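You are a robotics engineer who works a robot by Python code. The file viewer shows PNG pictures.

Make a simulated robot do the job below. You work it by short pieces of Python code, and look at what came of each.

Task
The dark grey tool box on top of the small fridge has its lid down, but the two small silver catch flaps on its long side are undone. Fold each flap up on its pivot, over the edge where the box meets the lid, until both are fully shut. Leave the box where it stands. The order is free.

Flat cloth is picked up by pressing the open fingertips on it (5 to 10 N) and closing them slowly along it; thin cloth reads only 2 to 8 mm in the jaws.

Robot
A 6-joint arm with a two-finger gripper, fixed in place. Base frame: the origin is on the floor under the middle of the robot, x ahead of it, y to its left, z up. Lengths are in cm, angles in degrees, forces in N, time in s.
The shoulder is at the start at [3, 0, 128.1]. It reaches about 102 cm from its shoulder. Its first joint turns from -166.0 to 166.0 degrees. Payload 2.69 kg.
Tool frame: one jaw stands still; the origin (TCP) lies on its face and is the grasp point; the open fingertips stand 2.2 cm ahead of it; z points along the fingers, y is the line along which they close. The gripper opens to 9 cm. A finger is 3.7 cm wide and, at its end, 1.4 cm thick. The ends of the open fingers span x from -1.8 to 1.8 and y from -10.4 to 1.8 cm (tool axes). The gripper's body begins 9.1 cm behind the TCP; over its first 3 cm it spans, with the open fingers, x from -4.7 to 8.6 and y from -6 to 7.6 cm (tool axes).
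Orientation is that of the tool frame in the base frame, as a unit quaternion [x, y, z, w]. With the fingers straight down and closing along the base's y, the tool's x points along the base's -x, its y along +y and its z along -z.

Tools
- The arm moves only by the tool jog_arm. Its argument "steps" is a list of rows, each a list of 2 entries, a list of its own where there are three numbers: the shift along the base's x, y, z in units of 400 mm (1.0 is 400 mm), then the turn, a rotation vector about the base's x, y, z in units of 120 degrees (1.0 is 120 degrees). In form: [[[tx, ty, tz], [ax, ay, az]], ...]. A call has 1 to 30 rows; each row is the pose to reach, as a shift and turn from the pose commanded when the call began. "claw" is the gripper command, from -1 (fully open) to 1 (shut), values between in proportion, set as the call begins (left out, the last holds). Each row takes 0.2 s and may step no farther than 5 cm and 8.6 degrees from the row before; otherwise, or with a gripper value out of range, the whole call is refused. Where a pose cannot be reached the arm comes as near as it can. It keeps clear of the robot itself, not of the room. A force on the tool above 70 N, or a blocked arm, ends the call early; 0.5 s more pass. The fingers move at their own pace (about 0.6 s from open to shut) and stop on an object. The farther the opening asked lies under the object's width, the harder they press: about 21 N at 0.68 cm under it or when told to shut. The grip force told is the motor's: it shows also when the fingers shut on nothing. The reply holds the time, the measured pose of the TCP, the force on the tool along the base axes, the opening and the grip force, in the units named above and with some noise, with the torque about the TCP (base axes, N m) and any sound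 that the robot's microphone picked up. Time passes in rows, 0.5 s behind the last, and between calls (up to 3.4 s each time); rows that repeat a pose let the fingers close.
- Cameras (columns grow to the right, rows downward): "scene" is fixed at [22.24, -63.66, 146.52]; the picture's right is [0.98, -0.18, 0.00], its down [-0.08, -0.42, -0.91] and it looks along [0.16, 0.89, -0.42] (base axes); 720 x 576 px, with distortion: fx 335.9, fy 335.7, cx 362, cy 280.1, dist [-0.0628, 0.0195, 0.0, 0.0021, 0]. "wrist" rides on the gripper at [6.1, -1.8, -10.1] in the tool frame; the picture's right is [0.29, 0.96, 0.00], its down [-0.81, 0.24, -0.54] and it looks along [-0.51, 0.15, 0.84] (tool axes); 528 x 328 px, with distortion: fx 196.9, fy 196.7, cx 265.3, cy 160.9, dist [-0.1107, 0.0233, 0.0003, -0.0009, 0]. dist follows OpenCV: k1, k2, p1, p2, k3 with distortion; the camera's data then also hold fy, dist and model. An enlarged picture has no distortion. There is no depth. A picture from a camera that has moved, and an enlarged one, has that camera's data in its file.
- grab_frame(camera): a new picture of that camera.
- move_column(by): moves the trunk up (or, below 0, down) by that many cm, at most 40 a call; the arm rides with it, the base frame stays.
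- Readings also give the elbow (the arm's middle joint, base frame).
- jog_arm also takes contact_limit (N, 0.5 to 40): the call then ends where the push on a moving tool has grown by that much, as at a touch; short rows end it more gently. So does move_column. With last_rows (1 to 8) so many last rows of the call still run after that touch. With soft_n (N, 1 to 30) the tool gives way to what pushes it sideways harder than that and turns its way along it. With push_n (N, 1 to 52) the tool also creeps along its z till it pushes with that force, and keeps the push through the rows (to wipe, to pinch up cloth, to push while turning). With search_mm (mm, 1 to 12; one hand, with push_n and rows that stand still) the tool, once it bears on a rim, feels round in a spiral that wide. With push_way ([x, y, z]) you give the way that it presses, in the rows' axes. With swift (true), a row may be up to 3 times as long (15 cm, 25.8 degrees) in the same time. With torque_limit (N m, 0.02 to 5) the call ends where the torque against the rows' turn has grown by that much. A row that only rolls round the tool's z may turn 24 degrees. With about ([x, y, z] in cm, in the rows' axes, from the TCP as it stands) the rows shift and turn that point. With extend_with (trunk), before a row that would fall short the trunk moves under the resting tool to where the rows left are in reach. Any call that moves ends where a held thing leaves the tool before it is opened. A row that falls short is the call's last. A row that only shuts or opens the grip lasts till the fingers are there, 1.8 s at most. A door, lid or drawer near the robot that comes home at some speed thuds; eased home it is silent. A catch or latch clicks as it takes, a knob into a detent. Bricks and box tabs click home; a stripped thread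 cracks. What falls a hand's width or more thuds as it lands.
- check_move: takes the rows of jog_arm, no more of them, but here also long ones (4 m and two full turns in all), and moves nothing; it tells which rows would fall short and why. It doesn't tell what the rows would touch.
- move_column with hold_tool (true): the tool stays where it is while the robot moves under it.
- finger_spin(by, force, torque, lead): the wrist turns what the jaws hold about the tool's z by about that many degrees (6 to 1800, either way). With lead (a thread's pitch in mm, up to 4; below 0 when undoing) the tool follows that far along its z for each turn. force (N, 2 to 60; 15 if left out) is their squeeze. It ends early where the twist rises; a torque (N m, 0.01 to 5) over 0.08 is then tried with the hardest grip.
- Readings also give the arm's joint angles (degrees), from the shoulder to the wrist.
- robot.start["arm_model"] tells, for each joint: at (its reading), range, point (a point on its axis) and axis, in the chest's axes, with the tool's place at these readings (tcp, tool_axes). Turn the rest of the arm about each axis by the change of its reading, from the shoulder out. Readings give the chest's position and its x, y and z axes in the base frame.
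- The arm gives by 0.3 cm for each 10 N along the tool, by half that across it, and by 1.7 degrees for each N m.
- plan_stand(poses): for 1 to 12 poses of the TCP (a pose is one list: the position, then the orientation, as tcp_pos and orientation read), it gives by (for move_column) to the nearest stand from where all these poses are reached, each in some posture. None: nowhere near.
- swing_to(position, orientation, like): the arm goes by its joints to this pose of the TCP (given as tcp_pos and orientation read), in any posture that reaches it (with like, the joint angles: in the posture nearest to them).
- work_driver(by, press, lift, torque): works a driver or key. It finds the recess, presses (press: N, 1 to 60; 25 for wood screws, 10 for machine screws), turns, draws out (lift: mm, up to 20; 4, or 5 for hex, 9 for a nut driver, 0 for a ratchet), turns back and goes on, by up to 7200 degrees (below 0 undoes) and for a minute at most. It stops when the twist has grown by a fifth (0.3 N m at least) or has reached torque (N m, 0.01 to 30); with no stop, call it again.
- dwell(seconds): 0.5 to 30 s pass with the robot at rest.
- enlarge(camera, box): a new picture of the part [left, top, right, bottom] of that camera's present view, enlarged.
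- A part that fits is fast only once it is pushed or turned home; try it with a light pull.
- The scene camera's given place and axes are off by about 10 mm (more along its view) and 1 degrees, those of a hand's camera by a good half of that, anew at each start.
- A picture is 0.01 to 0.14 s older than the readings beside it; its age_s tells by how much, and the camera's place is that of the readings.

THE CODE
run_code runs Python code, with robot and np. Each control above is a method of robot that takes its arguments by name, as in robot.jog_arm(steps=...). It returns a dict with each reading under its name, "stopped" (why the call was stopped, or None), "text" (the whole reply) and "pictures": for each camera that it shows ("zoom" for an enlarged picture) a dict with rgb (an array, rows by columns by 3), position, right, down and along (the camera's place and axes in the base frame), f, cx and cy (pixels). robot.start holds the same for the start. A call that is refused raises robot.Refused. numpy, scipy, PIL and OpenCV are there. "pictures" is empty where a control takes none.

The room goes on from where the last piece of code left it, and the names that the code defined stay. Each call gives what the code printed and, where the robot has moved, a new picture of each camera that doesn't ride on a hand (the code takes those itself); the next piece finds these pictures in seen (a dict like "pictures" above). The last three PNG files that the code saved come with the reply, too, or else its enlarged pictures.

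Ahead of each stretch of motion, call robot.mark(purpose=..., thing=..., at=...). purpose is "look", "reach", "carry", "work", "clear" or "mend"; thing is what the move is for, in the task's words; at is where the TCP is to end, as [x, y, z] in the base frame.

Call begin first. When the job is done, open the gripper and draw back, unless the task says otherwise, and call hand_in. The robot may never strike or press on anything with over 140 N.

Request:
begin()

```text
The code runs in /workdir/runs/start0.
time: 0.0
tcp_pos: [50.49, -2.47, 117.22]
orientation: [0.001, 1.0, 0.0, -0.001]
contact_force: [0.5, 0.6, 0.7]
moment: [-0.04, 0.0, -0.01]
grip_width: 8.99
grasp_force: 0.0
joint angles: [3.1, 20.6, 0.0, 114.3, 0.0, 45.0, -3.1]
elbow: [20.8, -1.13, 164.67]
trunk travel left (down, up): [-35.0, 19.0]
chest position: [0.28, 0.03, 128.17]
chest axes: [[1.0, 0.0, -0.0027], [0.0, 1.0, 0.0002], [0.0027, -0.0002, 1.0]]
at 0 s; pictures: scene
```

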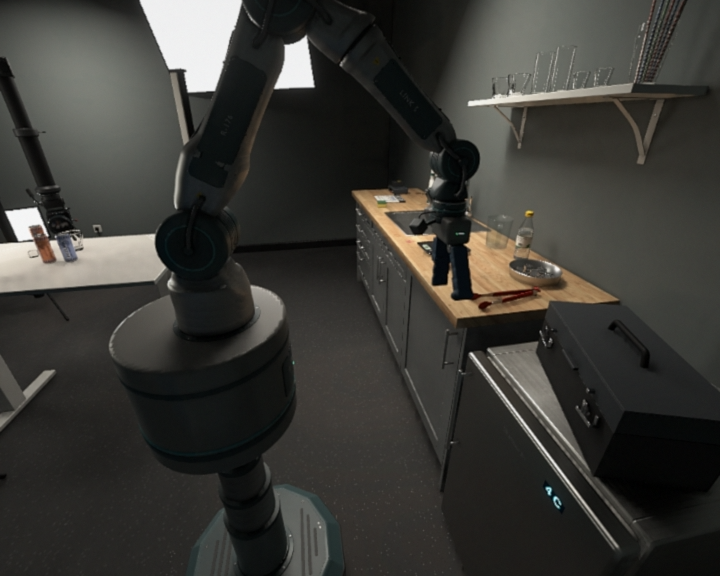

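```python
from PIL import Image
print({k:v for k,v in robot.start.items() if k not in('pictures',)})
print({k:v for k,v in robot.start['pictures']['scene'].items() if k!='rgb'})
w=robot.grab_frame(camera='wrist')
print(w['text'])
p=w['pictures']['wrist']; w0=p
print({k:v for k,v in p.items() if k!='rgb'})
Image.fromarray(p['rgb']).resize((1056,656),Image.LANCZOS).save('w0.png')
z=robot.enlarge(camera='scene',box=[500,280,720,500]); z0=z['pictures']['zoom']
print({k:v for k,v in z0.items() if k!='rgb'}, z0['rgb'].shape)
Image.fromarray(z0['rgb']).save('z0.png')
z=robot.enlarge(camera='scene',box=[520,310,640,440]); z1=z['pictures']['zoom']
Image.fromarray(z1['rgb']).save('z1.png')
```

```text
{'stopped': None, 'text': 'time: 0.0\ntcp_pos: [50.49, -2.47, 117.22]\norientation: [0.001, 1.0, 0.0, -0.001]\ncontact_force: [0.5, 0.6, 0.7]\nmoment: [-0.04, 0.0, -0.01]\ngrip_width: 8.99\ngrasp_force: 0.0\njoint angles: [3.1, 20.6, 0.0, 114.3, 0.0, 45.0, -3.1]\nelbow: [20.8, -1.13, 164.67]\ntrunk travel left (down, up): [-35.0, 19.0]\nchest position: [0.28, 0.03, 128.17]\nchest axes: [[1.0, 0.0, -0.0027], [0.0, 1.0, 0.0002], [0.0027, -0.0002, 1.0]]', 'time': 0.0, 'tcp_pos': [50.49, -2.47, 117.22], 'orientation': [0.001, 1.0, 0.0, -0.001], 'contact_force': [0.5, 0.6, 0.7], 'moment': [-0.04, 0.0, -0.01], 'grip_width': 8.99, 'grasp_force': 0.0, 'joint angles': [3.1, 20.6, 0.0, 114.3, 0.0, 45.0, -3.1], 'elbow': [20.8, -1.13, 164.67], 'trunk travel left (down, up)': [-35.0, 19.0], 'chest position': [0.28, 0.03, 128.17], 'chest axes': [[1.0, 0.0, -0.0027], [0.0, 1.0, 0.0002], [0.0027, -0.0002, 1.0]], 'arm_model': {'at': [3.1, 20.57, 0.0, 114.32, 0.0, 45.02, -3.1], 'range': [[-164.0, 164.0], [-84.0, 118.0], [0.0, 0.0], [2.0, 147.0], [-164.0, 164.0], [-115.0, 115.0], [-172.0, 172.0]], 'point':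 [[2.7, 0.02, -17.24], [2.66, 0.02, 0.07], [6.89, -0.21, 11.48], [20.48, -0.95, 36.71], [31.76, -1.56, 31.08], [49.82, -2.54, 13.17], [49.85, -2.54, 6.17]], 'axis': [[0.0027, -0.0002, -1.0], [0.0541, 0.9985, 0.0], [0.0, 0.0, 0.0], [0.0541, 0.9985, 0.0], [0.7094, -0.0385, -0.7038], [0.0541, 0.9985, 0.0], [0.0044, -0.0003, -1.0]], 'slides': [False, False, False, False, False, False, False], 'tcp': [49.92, -2.54, -10.63], 'tool_axes': [[-1.0, 0.0, -0.0044], [0.0, 1.0, -0.0003], [0.0044, -0.0003, -1.0]]}}
{'position': array([ 22.24, -63.66, 146.52]), 'right': array([ 0.9834, -0.1813,  0.    ]), 'down': array([-0.0768, -0.4166, -0.9058]), 'along': array([ 0.1642,  0.8908, -0.4237]), 'f': 335.9, 'cx': 362.0, 'cy': 280.1, 'fy': 335.7, 'dist': array([-0.0628,  0.0195,  0.    ,  0.0021,  0.    ]), 'model': 'radial', 'age_s': 0.027}
taken
{'position': array([ 44.44,  -4.4 , 127.17]), 'right': array([-2.866e-01,  9.581e-01,  1.000e-04]), 'down': array([0.8097, 0.2422, 0.5345]), 'along': array([ 0.512 ,  0.1533, -0.8452]), 'f': 196.9, 'cx': 265.3, 'cy': 160.9, 'fy': 196.7, 'dist': array([-0.1107,  0.0233,  0.0003, -0.0009,  0.    ]), 'model': 'radial', 'age_s': 0.031}
{'position': array([ 22.24, -63.66, 146.52]), 'right': array([ 0.9834, -0.1813,  0.    ]), 'down': array([-0.0768, -0.4166, -0.9058]), 'along': array([ 0.1642,  0.8908, -0.4237]), 'f': 842.8, 'cx': -259.7, 'cy': 0.1, 'age_s': 0.027} (579, 720, 3)
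at 0 s; pictures: w0.png, z0.png, z1.png
```

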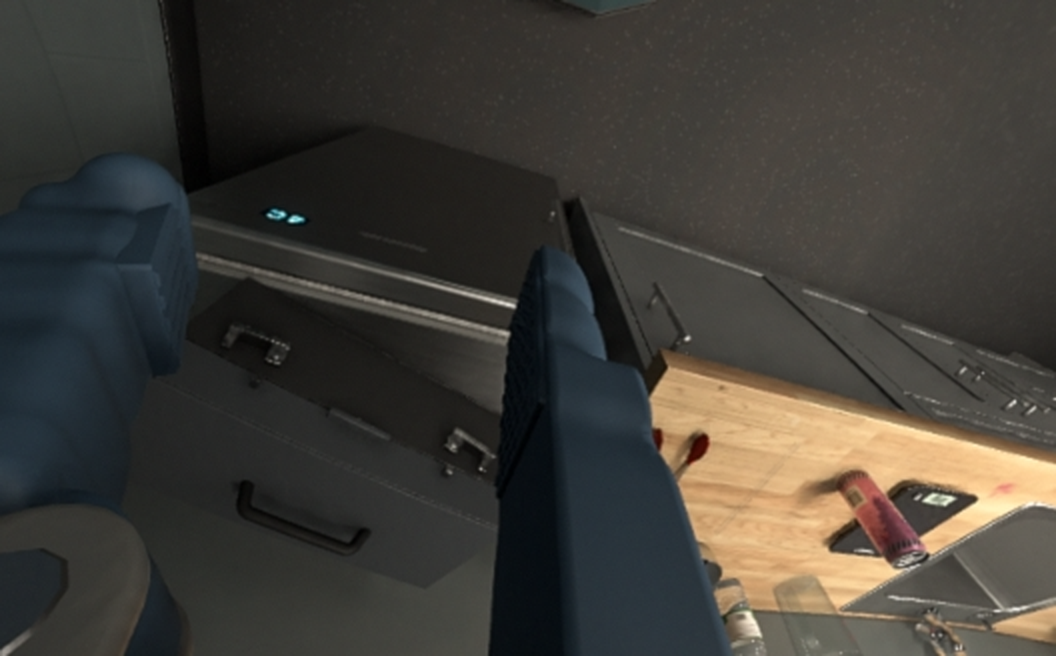

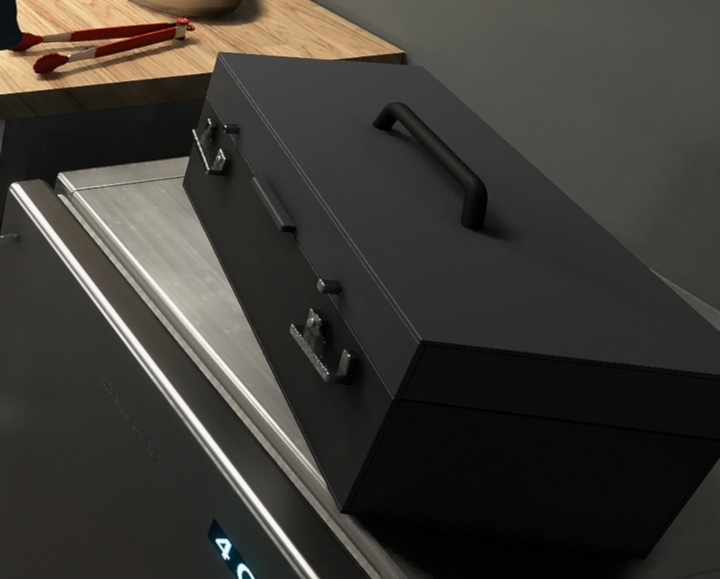

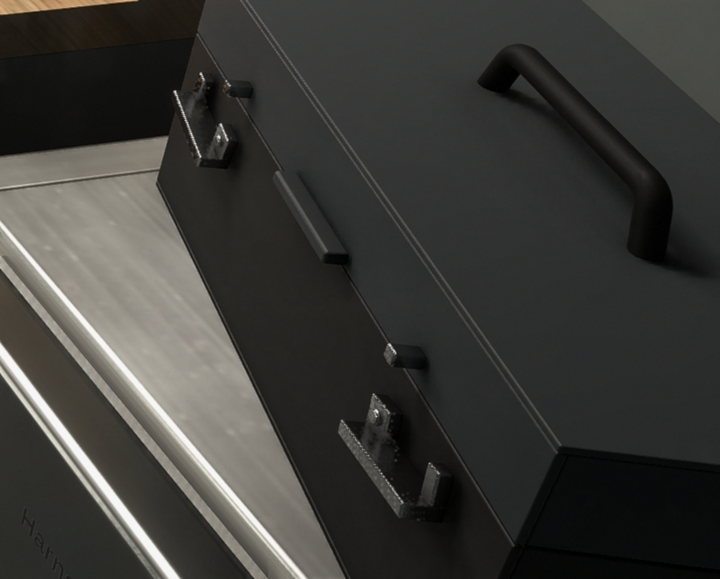

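```python
def enh(rgb,g=0.6):
    return (255*(rgb/255.)**g).astype(np.uint8)
def zoom(cam,box,name,g=0.6):
    z=robot.enlarge(camera=cam,box=box)['pictures']['zoom']
    Image.fromarray(enh(z['rgb'],g)).save(name)
    print(name,z['rgb'].shape,z['f'],z['cx'],z['cy'])
    return z
za=zoom('scene',[562,380,622,440],'za.png')
zb=zoom('scene',[525,312,575,362],'zb.png')
zw=zoom('wrist',[80,120,270,270],'zw.png')
```

```text
za.png (579, 720, 3) 3042.2 -1784.3 -926.0
zb.png (579, 720, 3) 3773.3 -1788.9 -363.3
zw.png (328, 528, 3) 384.7 462.5 88.4
at 0 s; pictures: za.png, zb.png, zw.png
```

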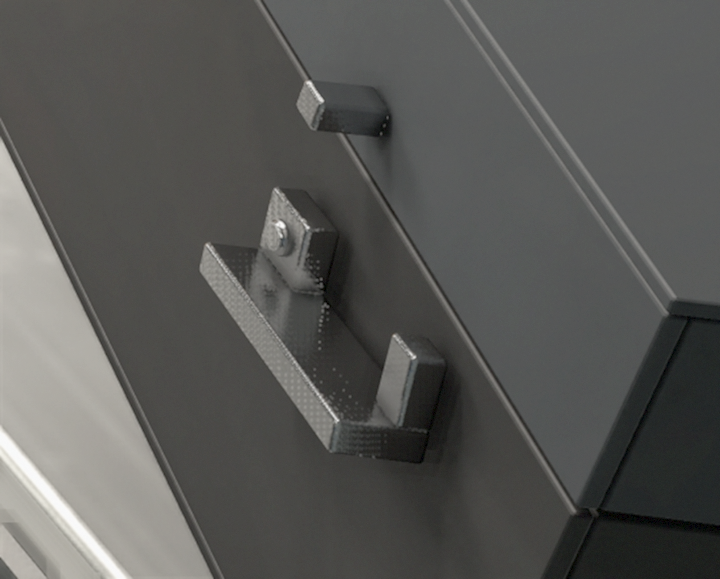

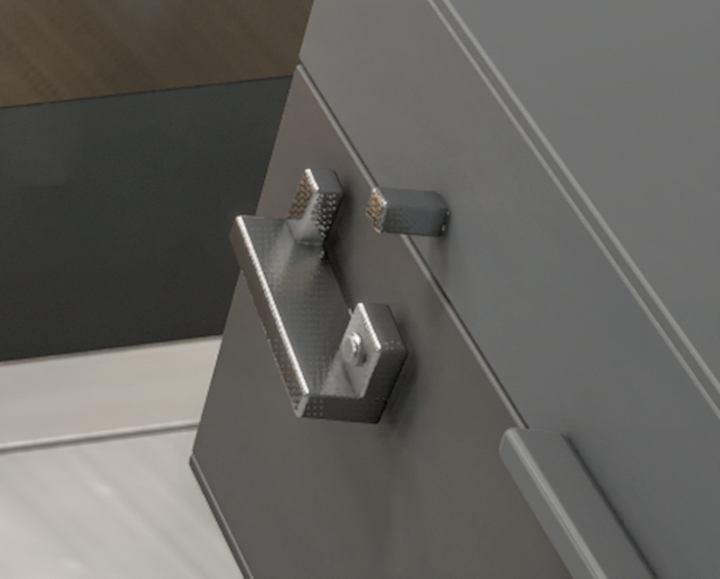

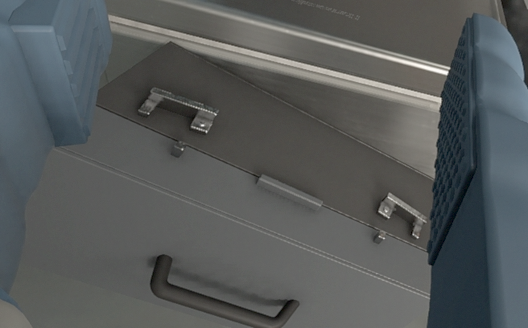

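```python
zwa=zoom('wrist',[95,150,165,205],'zwa.png')
zwb=zoom('wrist',[205,200,265,250],'zwb.png')
for n in ['zwa','zwb']:
    Image.open(n+'.png').resize((1056,656),Image.LANCZOS).save(n+'.png')
```

```text
zwa.png (328, 528, 3) 1078.4 1053.7 65.3
zwb.png (328, 528, 3) 1224.6 458.4 -244.8
at 0 s; pictures: zwa.png, zwb.png
```

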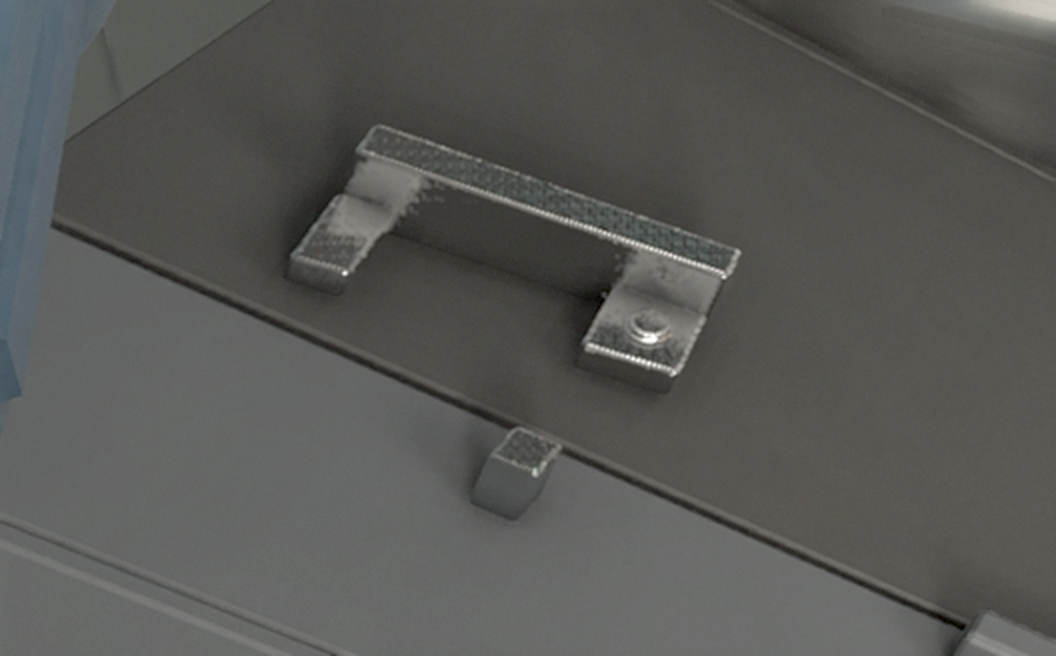

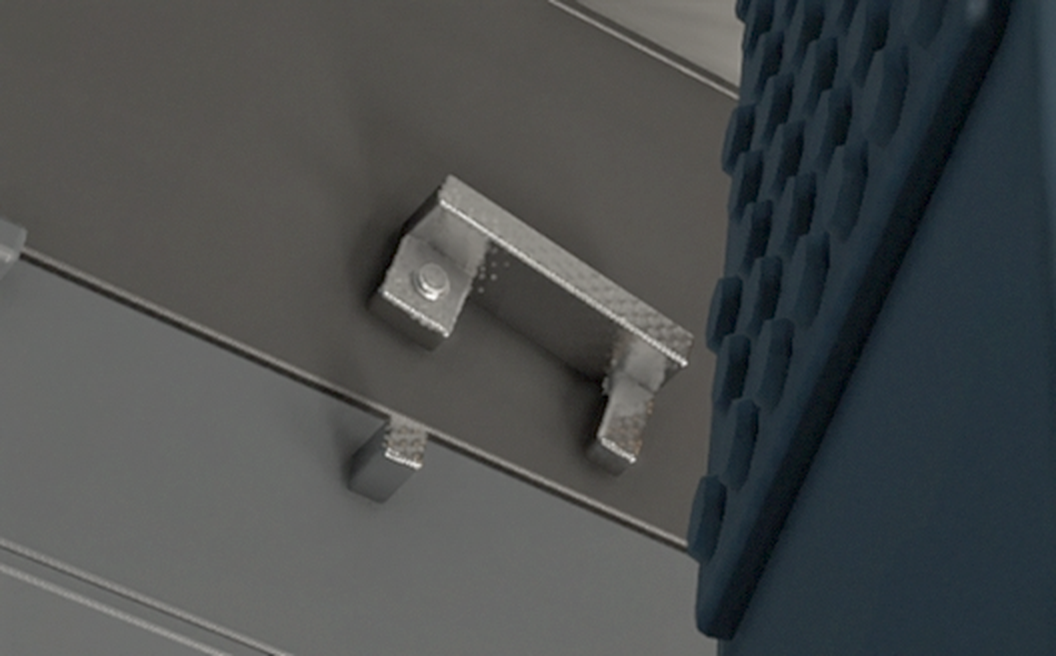

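```python
import cv2
np.set_printoptions(precision=2,suppress=True,linewidth=150)
def ray(p,u,v):
    if 'dist' in p and p.get('dist') is not None:
        K=np.array([[p['f'],0,p['cx']],[0,p.get('fy',p['f']),p['cy']],[0,0,1]])
        x,y=cv2.undistortPoints(np.array([[[u,v]]],float),K,np.array(p['dist']))[0,0]
    else:
        x,y=(u-p['cx'])/p['f'],(v-p['cy'])/p['f']
    d=np.array(p['right'])*x+np.array(p['down'])*y+np.array(p['along'])
    return np.array(p['position'],float),d/np.linalg.norm(d)
def tri(rs):
    A=np.zeros((3,3));b=np.zeros(3)
    for o,d in rs:
        M=np.eye(3)-np.outer(d,d);A+=M;b+=M@o
    X=np.linalg.solve(A,b)
    return X,[np.linalg.norm(np.cross(X-o,d)) for o,d in rs]
def proj(p,X):
    d=np.array(X,float)-p['position'];c=np.array([d@p['right'],d@p['down'],d@p['along']])
    if p.get('dist') is not None:
        K=np.array([[p['f'],0,p['cx']],[0,p.get('fy',p['f']),p['cy']],[0,0,1]])
        return cv2.projectPoints(c[None],np.zeros(3),np.zeros(3),K,np.array(p['dist']))[0][0,0]
    return np.array([p['cx']+p['f']*c[0]/c[2],p['cy']+p['f']*c[1]/c[2]])
PA={'rivet':((280,237),(649,324)),'stud':((311,104),(527,451)),'armP':((208,243),(729,275)),'armT':((336,421),(358,151)),'armTb':((330,451),(378,126)),'toothP':((396,335),(347,273)),'toothT':((415,358),(291,258)),'studbase':((388,116),(473,500)),'blk1':((275,188),(677,373)),'blk2':((310,229),(586,345))}
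PB={'rivet':((352,347),(431,279)),'stud':((376,209),(405,444)),'armP':((307,394),(441,198)),'armT':((239,217),(686,364)),'toothT':((308,171),(634,461)),'toothP':((318,190),(600,437)),'armPb':((301,416),(450,176)),'blk1':((381,345),(381,290)),'blk2':((360,304),(447,335))}
XA={};XB={}
for P,zs,zw_,XX in((PA,za,zwa,XA),(PB,zb,zwb,XB)):
    for k,(a,b) in P.items():
        X,e=tri([ray(zs,*a),ray(zw_,(b[0]-.5)/2,(b[1]-.5)/2)]);XX[k]=X
        print(k,X,np.round(e,2))
    print()
```

```text
rivet [ 75.48 -23.26  95.39] [0.02 0.02]
stud [ 75.16 -23.13  99.18] [0.04 0.04]
armP [ 74.8  -22.34  94.4 ] [0.02 0.02]
armT [ 72.71 -27.79  95.53] [0.03 0.03]
armTb [ 72.68 -27.92  94.82] [0.02 0.02]
toothP [ 74.15 -27.2   97.01] [0.03 0.03]
toothT [ 73.86 -27.92  97.21] [0.05 0.05]
studbase [ 76.26 -23.92  99.43] [0.08 0.08]
blk1 [ 75.91 -22.47  95.98] [0.02 0.02]
blk2 [ 75.43 -23.85  96.26] [0.01 0.01]

rivet [83.16 -2.56 95.33] [0.03 0.03]
stud [82.92 -2.43 99.08] [0.04 0.04]
armP [82.13 -2.75 94.27] [0.05 0.05]
armT [84.22  2.73 95.26] [0.01 0.01]
toothT [85.17  2.07 96.91] [0.02 0.02]
toothP [84.82  1.3  96.86] [0.04 0.04]
armPb [82.23 -2.66 93.59] [0.04 0.04]
blk1 [83.   -3.45 95.99] [0.08 0.08]
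blk2 [83.6  -2.03 96.12] [0.01 0.01]
at 0 s; pictures: none, as the robot has not moved
```

```python
zf=zoom('scene',[400,200,500,310],'zf.png',0.5)
zw2=zoom('wrist',[60,70,300,300],'zw2.png',0.6)
Image.open('zw2.png').resize((1056,656),Image.LANCZOS).save('zw2.png')
zs2=zoom('scene',[440,290,720,576],'zs2.png',0.6)
```

```text
zf.png (579, 720, 3) 1747.6 -101.7 421.6
zw2.png (328, 528, 3) 246.3 387.5 129.1
zs2.png (579, 720, 3) 647.0 -32.1 -19.2
at 0 s; pictures: zf.png, zw2.png, zs2.png
```

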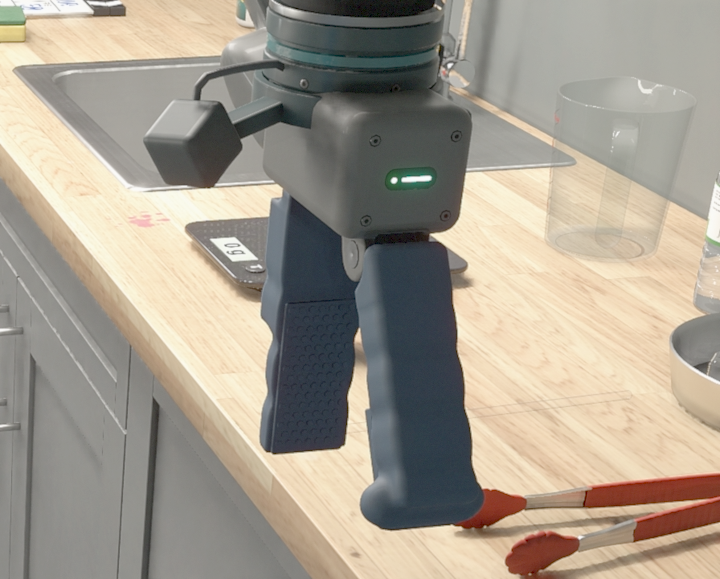

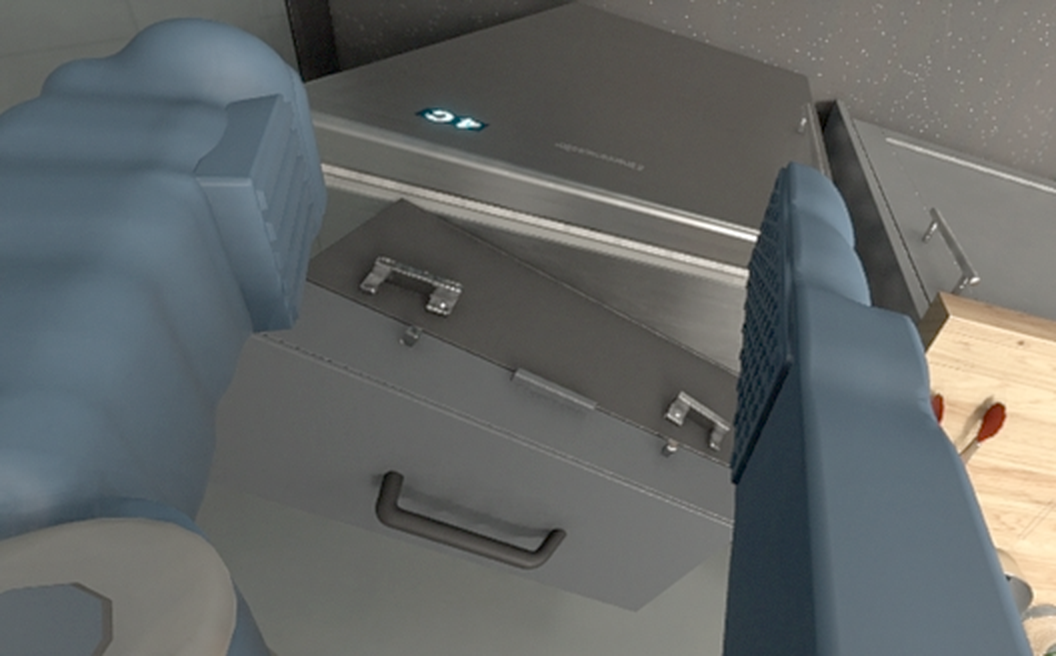

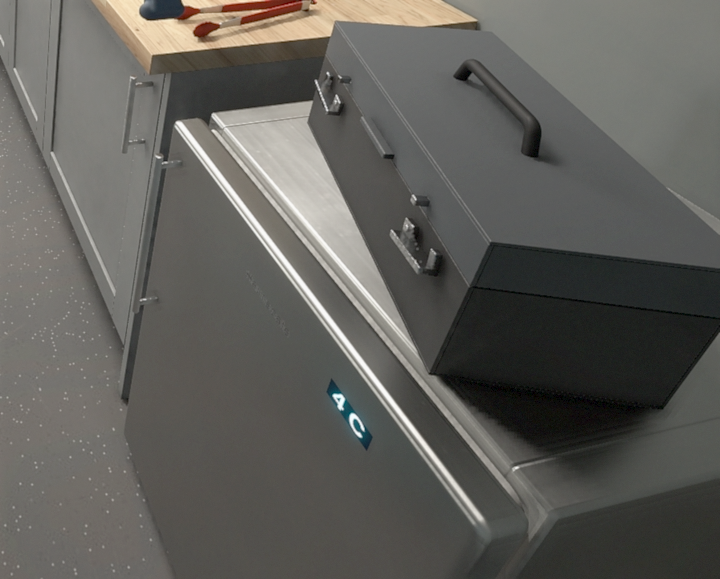

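```python
from scipy.spatial.transform import Rotation as Ro
from PIL import ImageDraw
st=robot.start
R0=Ro.from_quat(st['orientation']).as_matrix();T0=np.array(st['tcp_pos'])
def toolpt(v,R=R0,T=T0): return T+R@np.array(v,float)
for v in [(1.8,0,2.2),(-1.8,0,2.2),(1.8,1.4,2.2),(1.8,0,0),(1.8,-9,2.2),(-1.8,-9,2.2),(1.8,-10.4,2.2),(-1.8,-10.4,2.2),(1.8,-10.4,0),(-1.8,-10.4,0)]:
    print(v,proj(zf,toolpt(v)),proj(zw2,toolpt(v))*2)
for k,a,b in [('boxbot',(432,373),(402,198)),('topfar',(493,31),(636,611)),('handleN',(530,152),(393,476)),('tabN',(385,155),(514,375)),('4C',(350,414),(452,120))]:
    X,e=tri([ray(zs2,*a),ray(zw2,b[0]/2,b[1]/2)]);print(k,X,e)
def onz(p,u,v,z):
    o,d=ray(p,u,v);return o+d*(z-o[2])/d[2]
for k,a in [('doorfar',(176,122)),('doornear',(490,535)),('bodyfar',(212,114)),('boxfarbot',(308,122)),('boxbot',(432,373)),('boxback',(662,408))]:
    print(k,onz(zs2,*a,85))
for k,a,b in [('movtipL',(365,505),(185,40)),('pivot',(352,260),(60,610)),('fixtip',(273,452),(790,163))]:
    X,e=tri([ray(zf,*a),ray(zw2,b[0]/2,b[1]/2)]);print(k,R0.T@(X-T0),e)
```

```text
(1.8, 0, 2.2) [259.26 445.93] [799.54 158.17]
(-1.8, 0, 2.2) [341.37 439.32] [761.35 269.11]
(1.8, 1.4, 2.2) [247.15 431.63] [850.12 172.82]
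(1.8, 0, 0) [264.08 397.37] [803.69 194.5 ]
(1.8, -9, 2.2) [348.31 551.11] [428.44  50.67]
(-1.8, -9, 2.2) [439.79 542.73] [438.21 188.34]
(1.8, -10.4, 2.2) [364.21 569.87] [362.39  31.54]
(-1.8, -10.4, 2.2) [457.33 561.16] [381.73 174.23]
(1.8, -10.4, 0) [371.33 515.92] [279.71  48.79]
(-1.8, -10.4, 0) [465.77 507.58] [316.01 212.44]
boxbot [ 73.41 -31.93  85.69] [np.float64(0.2256390574269306), np.float64(0.22563905742693346)]
topfar [105.9   -1.42 103.12] [np.float64(0.1716441277197421), np.float64(0.17164412771971876)]
handleN [ 87.03 -23.21 103.44] [np.float64(0.01622041431353693), np.float64(0.016220414313532546)]
tabN [ 78.17 -16.13  98.68] [np.float64(0.1355165765138834), np.float64(0.1355165765138382)]
4C [ 67.42 -30.66  79.15] [np.float64(0.15139683902416487), np.float64(0.1513968390241443)]
doorfar [68.15  9.76 85.  ]
doornear [ 67.98 -43.78  85.  ]
bodyfar [74.61 10.61 85.  ]
boxfarbot [88.02  6.1  85.  ]
boxbot [ 74.29 -31.52  85.  ]
boxback [ 92.59 -38.3   85.  ]
movtipL [  2.16 -10.97  -0.9 ] [np.float64(0.25760048915583367), np.float64(0.25760048915585043)]
pivot [ 1.22 -5.49 -8.14] [np.float64(0.3138853524092805), np.float64(0.3138853524092807)]
fixtip [ 1.38 -0.18  2.46] [np.float64(0.12344938448272819), np.float64(0.123449384482713)]
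at 0 s; pictures: none, as the robot has not moved
```

```python
sc0=robot.start['pictures']['scene']
zw3=zoom('wrist',[290,130,400,260],'zw3.png',0.7)
Image.open('zw3.png').resize((1056,656),Image.LANCZOS).save('zw3.png')
for k,a,b in [('countercorner',(151,56),(663,351)),]:
    X,e=tri([ray(zs2,*a),ray(w0,b[0]/2,b[1]/2)]);print(k,X,e)
    zc=X[2]
for k,a in [('cnt_back',(478,22)),('tong1',(200,32)),('tong2',(190,12)),('tong3',(312,5))]:
    print(k,onz(zs2,*a,zc))
am=st['arm_model']
Cp=np.array(st['chest position']);Cax=np.array(st['chest axes']).T
def fk(q,full=False):
    Rr=np.eye(3);t=np.zeros(3);pts=[]
    for i in range(7):
        p=np.array(am['point'][i]);pts.append(Cp+Cax@(Rr@p+t))
        ax=np.array(am['axis'][i])
        if np.linalg.norm(ax)<.5: continue
        Ri=Ro.from_rotvec(ax/np.linalg.norm(ax)*np.radians(q[i]-am['at'][i])).as_matrix()
        t=Rr@(p-Ri@p)+t;Rr=Rr@Ri
    T=Cp+Cax@(Rr@np.array(am['tcp'])+t);Rt=Cax@Rr@np.array(am['tool_axes']).T
    return (T,Rt,pts) if full else (T,Rt)
from scipy.optimize import least_squares
def ik(T,R,q0):
    idx=[0,1,3,4,5,6]
    def f(x):
        q=np.zeros(7);q[idx]=x;Tt,Rt=fk(q)
        return np.r_[Tt-T,30*Ro.from_matrix(Rt@R.T).as_rotvec()]
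    r=least_squares(f,np.array(q0,float)[idx]);q=np.zeros(7);q[idx]=r.x;return q,r.cost
u=XB['rivet']-XA['rivet'];u[2]=0;u/=np.linalg.norm(u);n=np.array([-u[1],u[0],0]);Z=np.array([0,0,1.])
print(u,n)
def toolR(tilt):
    t=np.radians(tilt);z=-n*np.cos(t)-Z*np.sin(t);y=Z*np.cos(t)-n*np.sin(t);return np.column_stack([np.cross(y,z),y,z])
for tilt in (20,25,30):
  R=toolR(tilt)
  for nm,T in [('Bpre',XB['rivet']+u*5.5+n*10+Z*2),('B0',XB['rivet']+u*5.5+n*1.5-Z*2.5),('B1',XB['rivet']+u*3.4+n*1.5+Z*3),('A0',XA['rivet']-u*5.5+n*1.5-Z*2.5),('A1',XA['rivet']-u*3.4+n*1.5+Z*3)]:
    print(tilt,nm,T,ik(T,R,[0,40,0,90,30,-40,60]), 'cam',T+R@np.array([6.1,-1.8,-10.1]))
```

```text
zw3.png (328, 528, 3) 460.7 63.7 76.5
countercorner [65.82 17.19 92.3 ] [np.float64(0.7122048072798935), np.float64(0.7122048072798898)]
cnt_back [127.52  17.59  92.3 ]
tong1 [78.16 23.12 92.3 ]
tong2 [80.02 30.13 92.3 ]
tong3 [103.33  28.63  92.3 ]
[0.35 0.94 0.  ] [-0.94  0.35  0.  ]
20 Bpre [75.7   6.07 97.33] (array([-14.93,  67.43,   0.  ,  95.75,  40.51, -56.67,  78.46]), np.float64(4.011916676669581e-25)) cam [68.35 15.31 99.09]
20 B0 [83.67  3.11 92.83] (array([-10.29,  78.12,   0.  ,  75.42,  39.97, -48.21,  72.27]), np.float64(7.037197294082965e-22)) cam [76.31 12.35 94.59]
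20 B1 [82.94  1.15 98.33] (array([ -8.55,  70.22,   0.  ,  83.4 ,  37.83, -47.78,  73.14]), np.float64(1.4478987631159384e-26)) cam [ 75.58  10.38 100.09]
20 A0 [ 72.16 -27.9   92.89] (array([ 22.68,  72.63,   0.  ,  94.17,  -2.61, -56.81,  90.63]), np.float64(3.2640016420896657e-19)) cam [ 64.81 -18.66  94.65]
20 A1 [ 72.89 -25.93  98.39] (array([ 20.38,  65.33,   0.  ,  99.3 ,  -0.03, -54.62,  90.01]), np.float64(3.000747423364658e-22)) cam [ 65.54 -16.69 100.15]
25 Bpre [75.7   6.07 97.33] (array([-14.44,  65.32,   0.  ,  96.01,  42.23, -50.3 ,  76.26]), np.float64(3.9840182136115487e-26)) cam [68.53 15.24 99.96]
25 B0 [83.67  3.11 92.83] (array([ -9.91,  76.2 ,   0.  ,  75.78,  42.85, -42.2 ,  69.36]), np.float64(5.339990630958277e-22)) cam [76.49 12.28 95.46]
25 B1 [82.94  1.15 98.33] (array([ -8.19,  68.42,   0.  ,  83.32,  40.84, -41.47,  70.02]), np.float64(3.038279045569736e-27)) cam [ 75.76  10.31 100.96]
25 A0 [ 72.16 -27.9   92.89] (array([ 22.65,  70.47,   0.  ,  94.49,  -2.71, -49.96,  90.78]), np.float64(6.582868589569975e-21)) cam [ 64.99 -18.73  95.53]
25 A1 [ 72.89 -25.93  98.39] (array([ 20.38,  63.26,   0.  ,  99.22,  -0.03, -47.48,  90.01]), np.float64(9.384929401870437e-24)) cam [ 65.72 -16.76 101.03]
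30 Bpre [75.7   6.07 97.33] (array([-13.87,  63.46,   0.  ,  95.76,  44.71, -43.82,  73.25]), np.float64(1.8236500828919555e-26)) cam [ 68.78  15.15 100.82]
30 B0 [83.67  3.11 92.83] (array([ -9.47,  74.59,   0.  ,  75.52,  46.96, -36.1 ,  65.12]), np.float64(1.143891131761833e-21)) cam [76.75 12.19 96.32]
30 B1 [82.94  1.15 98.33] (array([ -7.76,  66.91,   0.  ,  82.68,  45.18, -35.12,  65.5 ]), np.float64(2.4788272413800886e-26)) cam [ 76.01  10.22 101.82]
30 A0 [ 72.16 -27.9   92.89] (array([ 22.6 ,  68.56,   0.  ,  94.25,  -2.86, -42.82,  90.98]), np.float64(2.8270566024766973e-21)) cam [ 65.24 -18.82  96.38]
30 A1 [ 72.89 -25.93  98.39] (array([ 20.38,  61.47,   0.  ,  98.6 ,  -0.03, -40.07,  90.01]), np.float64(8.429457527955028e-23)) cam [ 65.97 -16.85 101.88]
at 0 s; pictures: zw3.png
```

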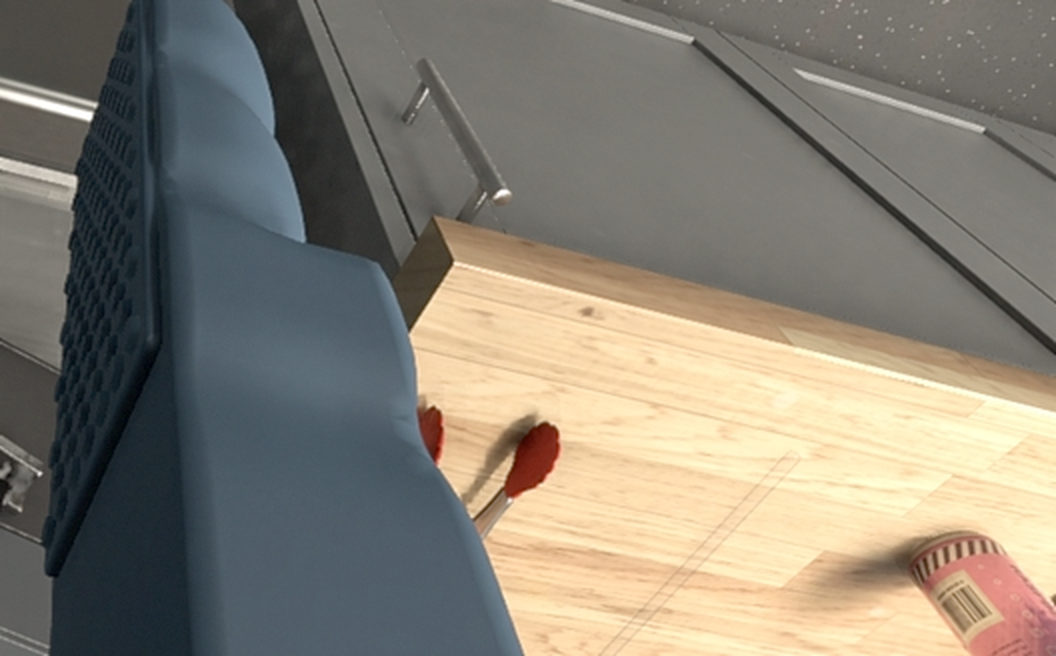

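```python
X,e=tri([ray(zs2,151,56),ray(zw3,227,131)]);print(X,e)
RT=toolR(25)
rivB=XB['rivet'].copy();rivA=XA['rivet'].copy()
def loc(X,o): d=np.array(X)-o;return np.array([d@u,d@n,d[2]])
def wpt(o,s,nn,z): return o+u*s+n*nn+Z*z
Tpre=wpt(rivB,5.3,7.5,0.0)
q0=np.array(st['joint angles']);q1,_=ik(Tpre,RT,[0,40,0,90,30,-40,60]);print(Tpre,q1)
for t in np.linspace(0,1,11):
    T,R=fk(q0+(q1-q0)*t)
    print(round(t,1),T,'tip',loc(T+R@[0,.7,2.2],rivB),'mov',T+R@[0,-10.4,0],loc(T+R@[0,-10.4,0],rivB),'cam',T+R@[8,-1.8,-10.1])
```

```text
[68.11 20.   90.58] [np.float64(0.015045076470423977), np.float64(0.015045076470400327)]
[77.97  5.01 95.33] [-12.82  69.09   0.    90.26  41.49 -48.47  75.06]
0.0 [ 50.19  -2.51 117.39] tip [-10.76  31.17  19.86] mov [ 50.19 -12.91 117.39] [-21.17  27.31  22.06] cam [ 42.17  -4.31 127.48]
0.1 [ 55.15  -0.32 114.71] tip [-6.78 26.95 17.25] mov [ 53.48 -10.57 114.1 ] [-17.83  25.04  18.78] cam [ 45.77  -1.15 123.69]
0.2 [ 59.81   1.66 112.2 ] tip [-3.16 22.93 14.84] mov [ 56.53  -8.1  110.72] [-14.46  23.04  15.39] cam [ 49.44   2.04 120.05]
0.3 [ 64.09   3.34 109.81] tip [-0.   19.16 12.6 ] mov [ 59.37  -5.58 107.29] [-11.11  21.25  11.96] cam [ 53.12   5.13 116.57]
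0.4 [ 67.93   4.66 107.52] tip [ 2.59 15.69 10.5 ] mov [ 62.04  -3.08 103.84] [-7.83 19.62  8.51] cam [ 56.76   7.99 113.3 ]
0.5 [ 71.25   5.6  105.3 ] tip [ 4.57 12.6   8.49] mov [ 64.56  -0.7  100.43] [-4.72 18.09  5.1 ] cam [ 60.25  10.5  110.23]
0.6 [ 73.98   6.14 103.15] tip [5.91 9.95 6.56] mov [66.91  1.48 97.11] [-1.86 16.64  1.78] cam [ 63.48  12.57 107.38]
0.7 [ 76.06   6.31 101.06] tip [6.61 7.82 4.7 ] mov [69.07  3.36 93.94] [ 0.66 15.27 -1.39] cam [ 66.34  14.14 104.72]
0.8 [77.44  6.13 99.04] tip [6.7  6.28 2.93] mov [71.    4.86 90.98] [ 2.73 13.99 -4.35] cam [ 68.7   15.21 102.27]
0.9 [78.09  5.68 97.12] tip [6.24 5.4  1.25] mov [72.62  5.93 88.28] [ 4.3  12.84 -7.05] cam [ 70.44  15.8  100.02]
1.0 [77.97  5.01 95.33] tip [ 5.3   5.21 -0.3 ] mov [73.85  6.54 85.9 ] [ 5.3  11.9  -9.43] cam [71.46 15.96 97.96]
at 0 s; pictures: none, as the robot has not moved
```

```python
Tpre=wpt(rivB,5.3,11,5.5)
q1,_=ik(Tpre,RT,[0,40,0,90,30,-40,60])
qT=Ro.from_matrix(RT).as_quat()
robot.mark(purpose='reach',thing='far catch flap of the tool box',at=[float(x) for x in wpt(rivB,5.3,1.8,-2.5)])
r=robot.swing_to(position=[float(x) for x in Tpre],orientation=[float(x) for x in qT],like=[float(x) for x in q1])
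print(r['text'],Tpre,qT)
w1=robot.grab_frame(camera='wrist')['pictures']['wrist'];r1=r
Image.fromarray(enh(w1['rgb'])).resize((1056,656),Image.LANCZOS).save('w1.png')
print(proj(w1,rivB),proj(w1,rivA))
```

```text
time: 3.3
tcp_pos: [74.77, 6.23, 100.84]
orientation: [0.692, 0.483, 0.305, 0.442]
contact_force: [0.1, -0.2, -0.6]
moment: [0.02, 0.01, -0.03]
grip_width: 8.99
grasp_force: 0.0
joint angles: [-15.0, 59.6, 0.0, 101.4, 43.0, -50.4, 75.7]
elbow: [38.65, 9.82, 145.22]
trunk travel left (down, up): [-35.0, 19.0]
chest position: [0.46, 0.17, 127.98]
chest axes: [[1.0, 0.0, -0.0037], [0.0, 1.0, -0.0008], [0.0037, 0.0008, 1.0]] [ 74.69   6.23 100.83] [0.69 0.48 0.31 0.44]
[250.6  142.51] [221.44 242.81]
at 3 s; pictures: scene, w1.png
```

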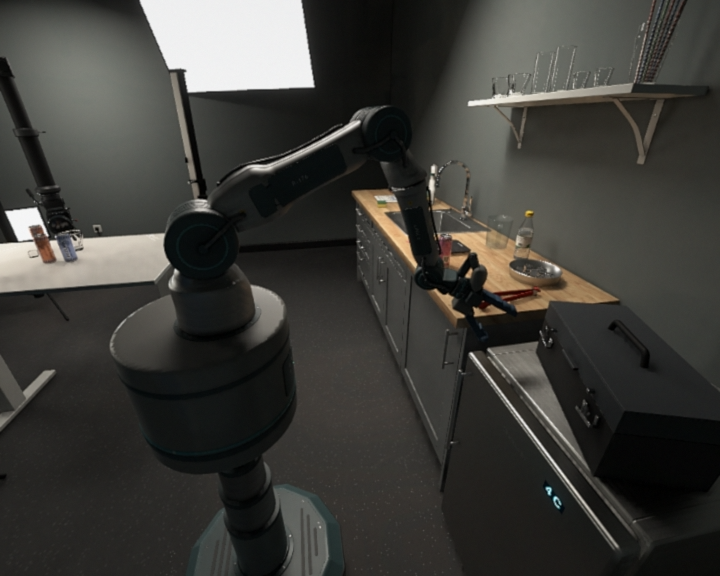

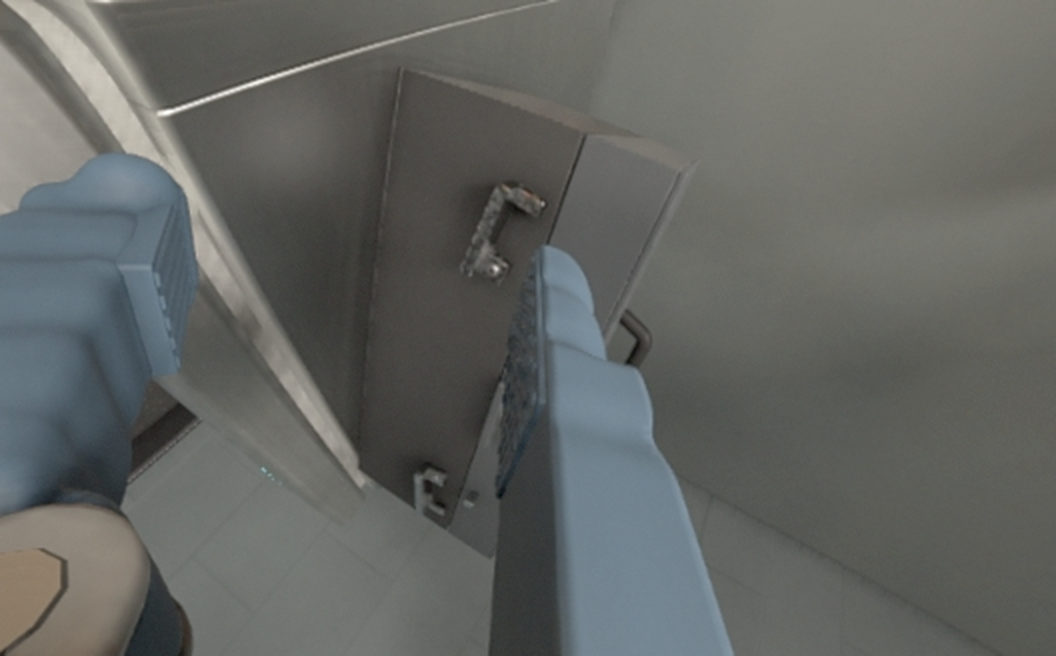

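```python
def zoomw(box,name,g=0.6):
    z=robot.enlarge(camera='wrist',box=box)['pictures']['zoom']
    Image.fromarray(enh(z['rgb'],g)).resize((1056,656),Image.LANCZOS).save(name)
    print(name,z['f'],z['cx'],z['cy'])
    return z
z1b=zoomw([215,82,295,150],'z1b.png')
z1a=zoomw([190,222,260,272],'z1a.png')
z1f=zoom('scene',[455,270,565,360],'z1f.png',0.5)
```

```text
z1b.png 922.6 313.6 379.3
z1a.png 1171.6 515.3 -367.7
z1f.png (579, 720, 3) 2113.7 -585.0 64.6
at 3 s; pictures: z1b.png, z1a.png, z1f.png
```

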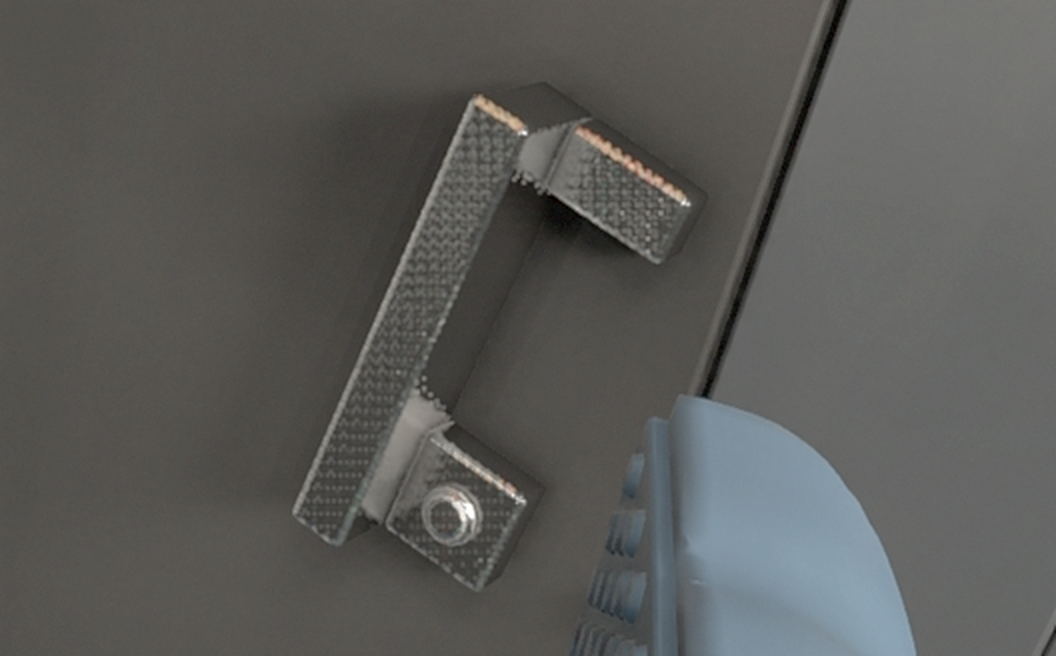

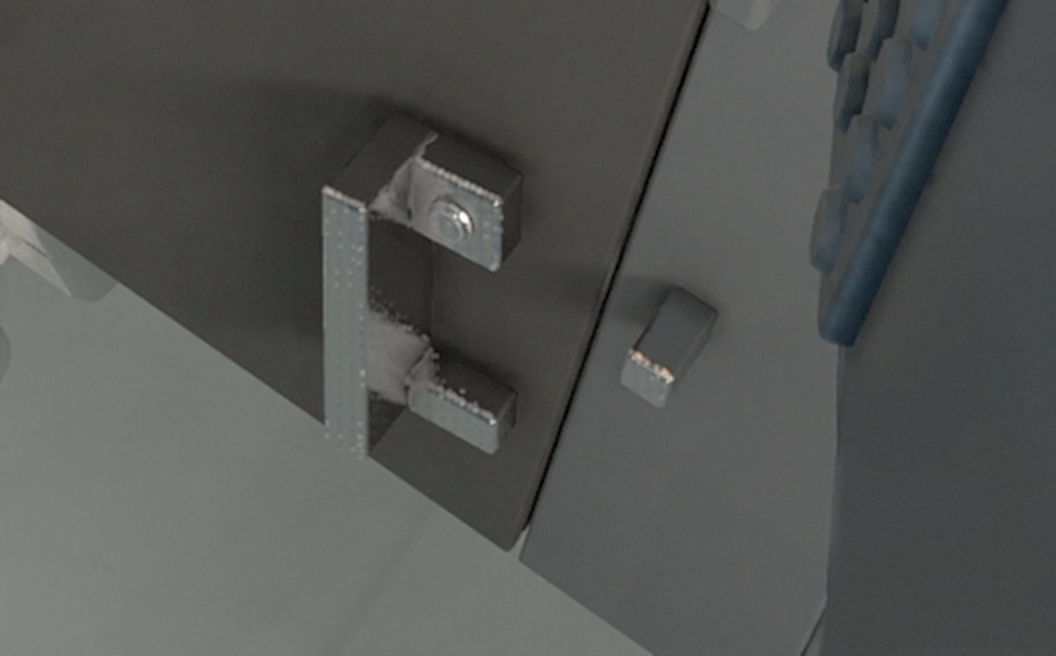

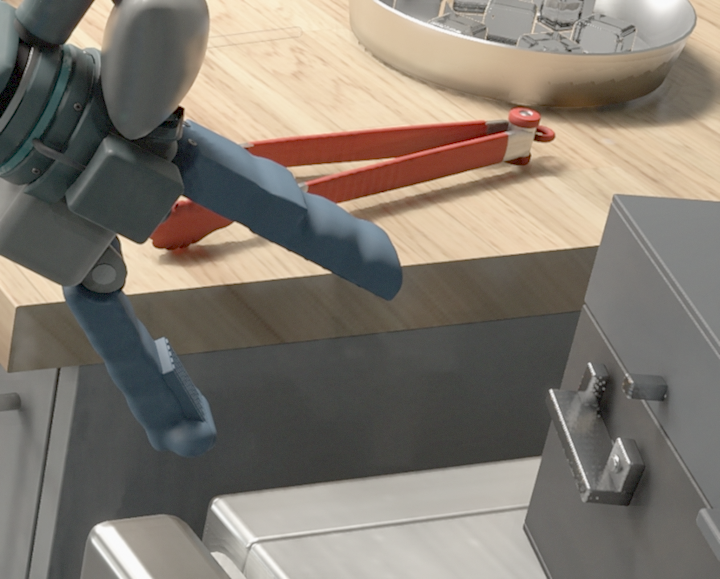

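```python
def pose(r): return np.array(r['tcp_pos']),Ro.from_quat(r['orientation']).as_matrix()
T1,R1=pose(r1)
obs=[] # (name, pic, kind, uv, sigma_px)
def add(name,p,kind,uv,two=False,sig=1.5):
    uv=np.array(uv,float)
    if two: uv=(uv-.5)/2
    obs.append((name,p,kind,uv,sig))
for pre,P,zs,zw_ in(('A',PA,za,zwa),('B',PB,zb,zwb)):
    for k,(a,b) in P.items():
        if k=='studbase':continue
        add(pre+k,zs,'s',a,sig=3);add(pre+k,zw_,'w',b,True,1.5)
for k,v in dict(rivet=(450,514),armP=(337,544),armPb=(294,514),armT=(526,133),toothT=(689,203),toothP=(658,262),blk1=(480,589),blk2=(526,500)).items(): add('B'+k,z1b,'w',v,True,2)
for k,v in dict(rivet=(450,221),armP=(366,207),armT=(366,458),armTb=(325,440),toothP=(499,420),toothT=(495,452),blk1=(501,203),blk2=(497,268),stud=(647,378)).items(): add('A'+k,z1a,'w',v,True,2)
add('cnt',zs2,'s',(151,56));add('cnt',zw3,'w',(454,262),True)
add('farbot',z1f,'s',(524,526),sig=3);add('farbot',w1,'w',(402,68),True,1)
add('farseam',z1f,'s',(584,304),sig=3);add('farseam',w1,'w',(586,134),True,1)
add('topfar',zs2,'s',(493,31),sig=2);add('topfar',zw2,'w',(636,611),True,1)
add('boxbot',zs2,'s',(432,373),sig=2);add('boxbot',zw2,'w',(402,198),True,1)
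# tool points: (tool xyz, T,R, pic, kind, uv, sigma)
tobs=[((1.7,0.1,2.2),T1,R1,z1b,'w',(np.array((680,396))-.5)/2,12),
      ((-1.7,0.1,2.2),T1,R1,z1f,'s',np.array((390,299)),4),
      ((1.7,0.0,2.2),T0,R0,zf,'s',np.array((273,452)),4),
      ((-1.7,0.0,2.2),T0,R0,zf,'s',np.array((346,447)),4)]
def corr(p,c):
    M=np.column_stack([p['right'],p['down'],p['along']]);q=dict(p)
    q['position']=np.array(p['position'])+M@c[:3]
    M2=M@Ro.from_rotvec(np.radians(c[3:])).as_matrix()
    q['right'],q['down'],q['along']=M2.T;return q
def BA(verbose=True):
    names=sorted({o[0] for o in obs})
    X0=[tri([ray(o[1],*o[3]) for o in obs if o[0]==k])[0] for k in names]
    def f(x):
        cs,cw=x[:6],x[6:12];X=dict(zip(names,x[12:].reshape(-1,3)));res=[]
        for k,p,kind,uv,sg in obs: res+=list((proj(corr(p,cs if kind=='s' else cw),X[k])-uv)/sg)
        for v,T,R,p,kind,uv,sg in tobs: res+=list((proj(corr(p,cs if kind=='s' else cw),T+R@np.array(v))-uv)/sg)
        res+=list(cs/np.array([.7,.7,1.2,.7,.7,.7]))+list(cw/np.array([.4,.4,.5,.45,.45,.45]))
        res.append((X['Arivet'][2]-X['Brivet'][2])/.05)
        return np.array(res)
    s=least_squares(f,np.r_[np.zeros(12),np.ravel(X0)],loss='soft_l1')
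    X=dict(zip(names,s.x[12:].reshape(-1,3)))
    cov=np.linalg.inv(s.jac.T@s.jac);sd=dict(zip(names,np.sqrt(np.diag(cov))[12:].reshape(-1,3)))
    if verbose:
        print('cost',s.cost,'cs',s.x[:6],'cw',s.x[6:12]);print('tool res',s.fun[2*len(obs):2*len(obs)+2*len(tobs)],'max',np.abs(s.fun[:2*len(obs)]).max())
    return X,sd,s.x[:6],s.x[6:12]
X,sd,cs,cw=BA()
rivA,rivB=X['Arivet'],X['Brivet']
u=rivB-rivA;u[2]=0;print(np.linalg.norm(u));u/=np.linalg.norm(u);n=np.array([-u[1],u[0],0]);print(u)
for k in X: print(k,X[k],sd[k],loc(X[k],rivA if k[0]=='A' else rivB))
```

```text
cost 10.098546820093047 cs [-0.36 -0.79 -0.23 -0.35  0.02  0.21] cw [ 0.27 -0.11  0.6  -0.35  0.17 -0.1 ]
tool res [-0.1  -0.1  -0.09  0.33 -1.12  0.17 -0.06 -0.25] max 1.4697985426305233
22.163599829349547
[0.35 0.94 0.  ]
AarmP [ 75.21 -21.85  93.9 ] [0.08 0.14 0.14] [ 0.63  0.96 -0.97]
AarmT [ 73.17 -27.32  94.98] [0.09 0.16 0.15] [-5.21  0.98  0.11]
AarmTb [ 73.11 -27.45  94.26] [0.09 0.16 0.15] [-5.35  0.99 -0.61]
Ablk1 [ 76.31 -21.98  95.51] [0.08 0.14 0.14] [ 0.89 -0.12  0.64]
Ablk2 [ 75.83 -23.37  95.77] [0.08 0.15 0.14] [-0.58 -0.15  0.9 ]
Arivet [ 75.89 -22.78  94.87] [0.08 0.15 0.13] [0. 0. 0.]
Astud [ 75.55 -22.64  98.72] [0.09 0.15 0.13] [0.01 0.37 3.85]
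AtoothP [ 74.6  -26.73  96.51] [0.09 0.16 0.14] [-4.16 -0.16  1.63]
AtoothT [ 74.32 -27.45  96.68] [0.09 0.16 0.14] [-4.93 -0.14  1.81]
BarmP [82.44 -2.21 93.87] [0.12 0.1  0.14] [-0.6   0.97 -1.  ]
BarmPb [82.52 -2.13 93.18] [0.12 0.1  0.15] [-0.5   0.92 -1.69]
BarmT [84.5   3.27 94.89] [0.15 0.11 0.15] [5.25 0.93 0.02]
Bblk1 [83.41 -2.88 95.5 ] [0.12 0.1  0.14] [-0.89 -0.17  0.63]
Bblk2 [83.93 -1.48 95.74] [0.13 0.1  0.14] [ 0.6  -0.18  0.87]
Brivet [83.56 -1.98 94.87] [0.12 0.1  0.14] [0. 0. 0.]
Bstud [83.2  -1.9  98.75] [0.16 0.11 0.15] [-0.05  0.36  3.88]
BtoothP [85.17  1.87 96.46] [0.15 0.11 0.14] [ 4.17 -0.18  1.59]
BtoothT [85.46  2.6  96.59] [0.15 0.11 0.14] [ 4.96 -0.19  1.72]
boxbot [ 73.97 -31.56  84.9 ] [0.27 0.21 0.31] [-31.07  -1.23  -9.97]
cnt [68.14 20.31 90.46] [0.48 0.59 0.65] [15.58 22.18 -4.41]
farbot [87.76  6.15 84.9 ] [0.24 0.18 0.26] [ 9.08 -1.13 -9.97]
farseam [87.7   6.14 97.21] [0.23 0.16 0.18] [ 9.06 -1.08  2.35]
topfar [106.59  -0.87 102.59] [0.57 0.28 0.35] [  9.02 -21.23   7.73]
at 3 s; pictures: none, as the robot has not moved
```

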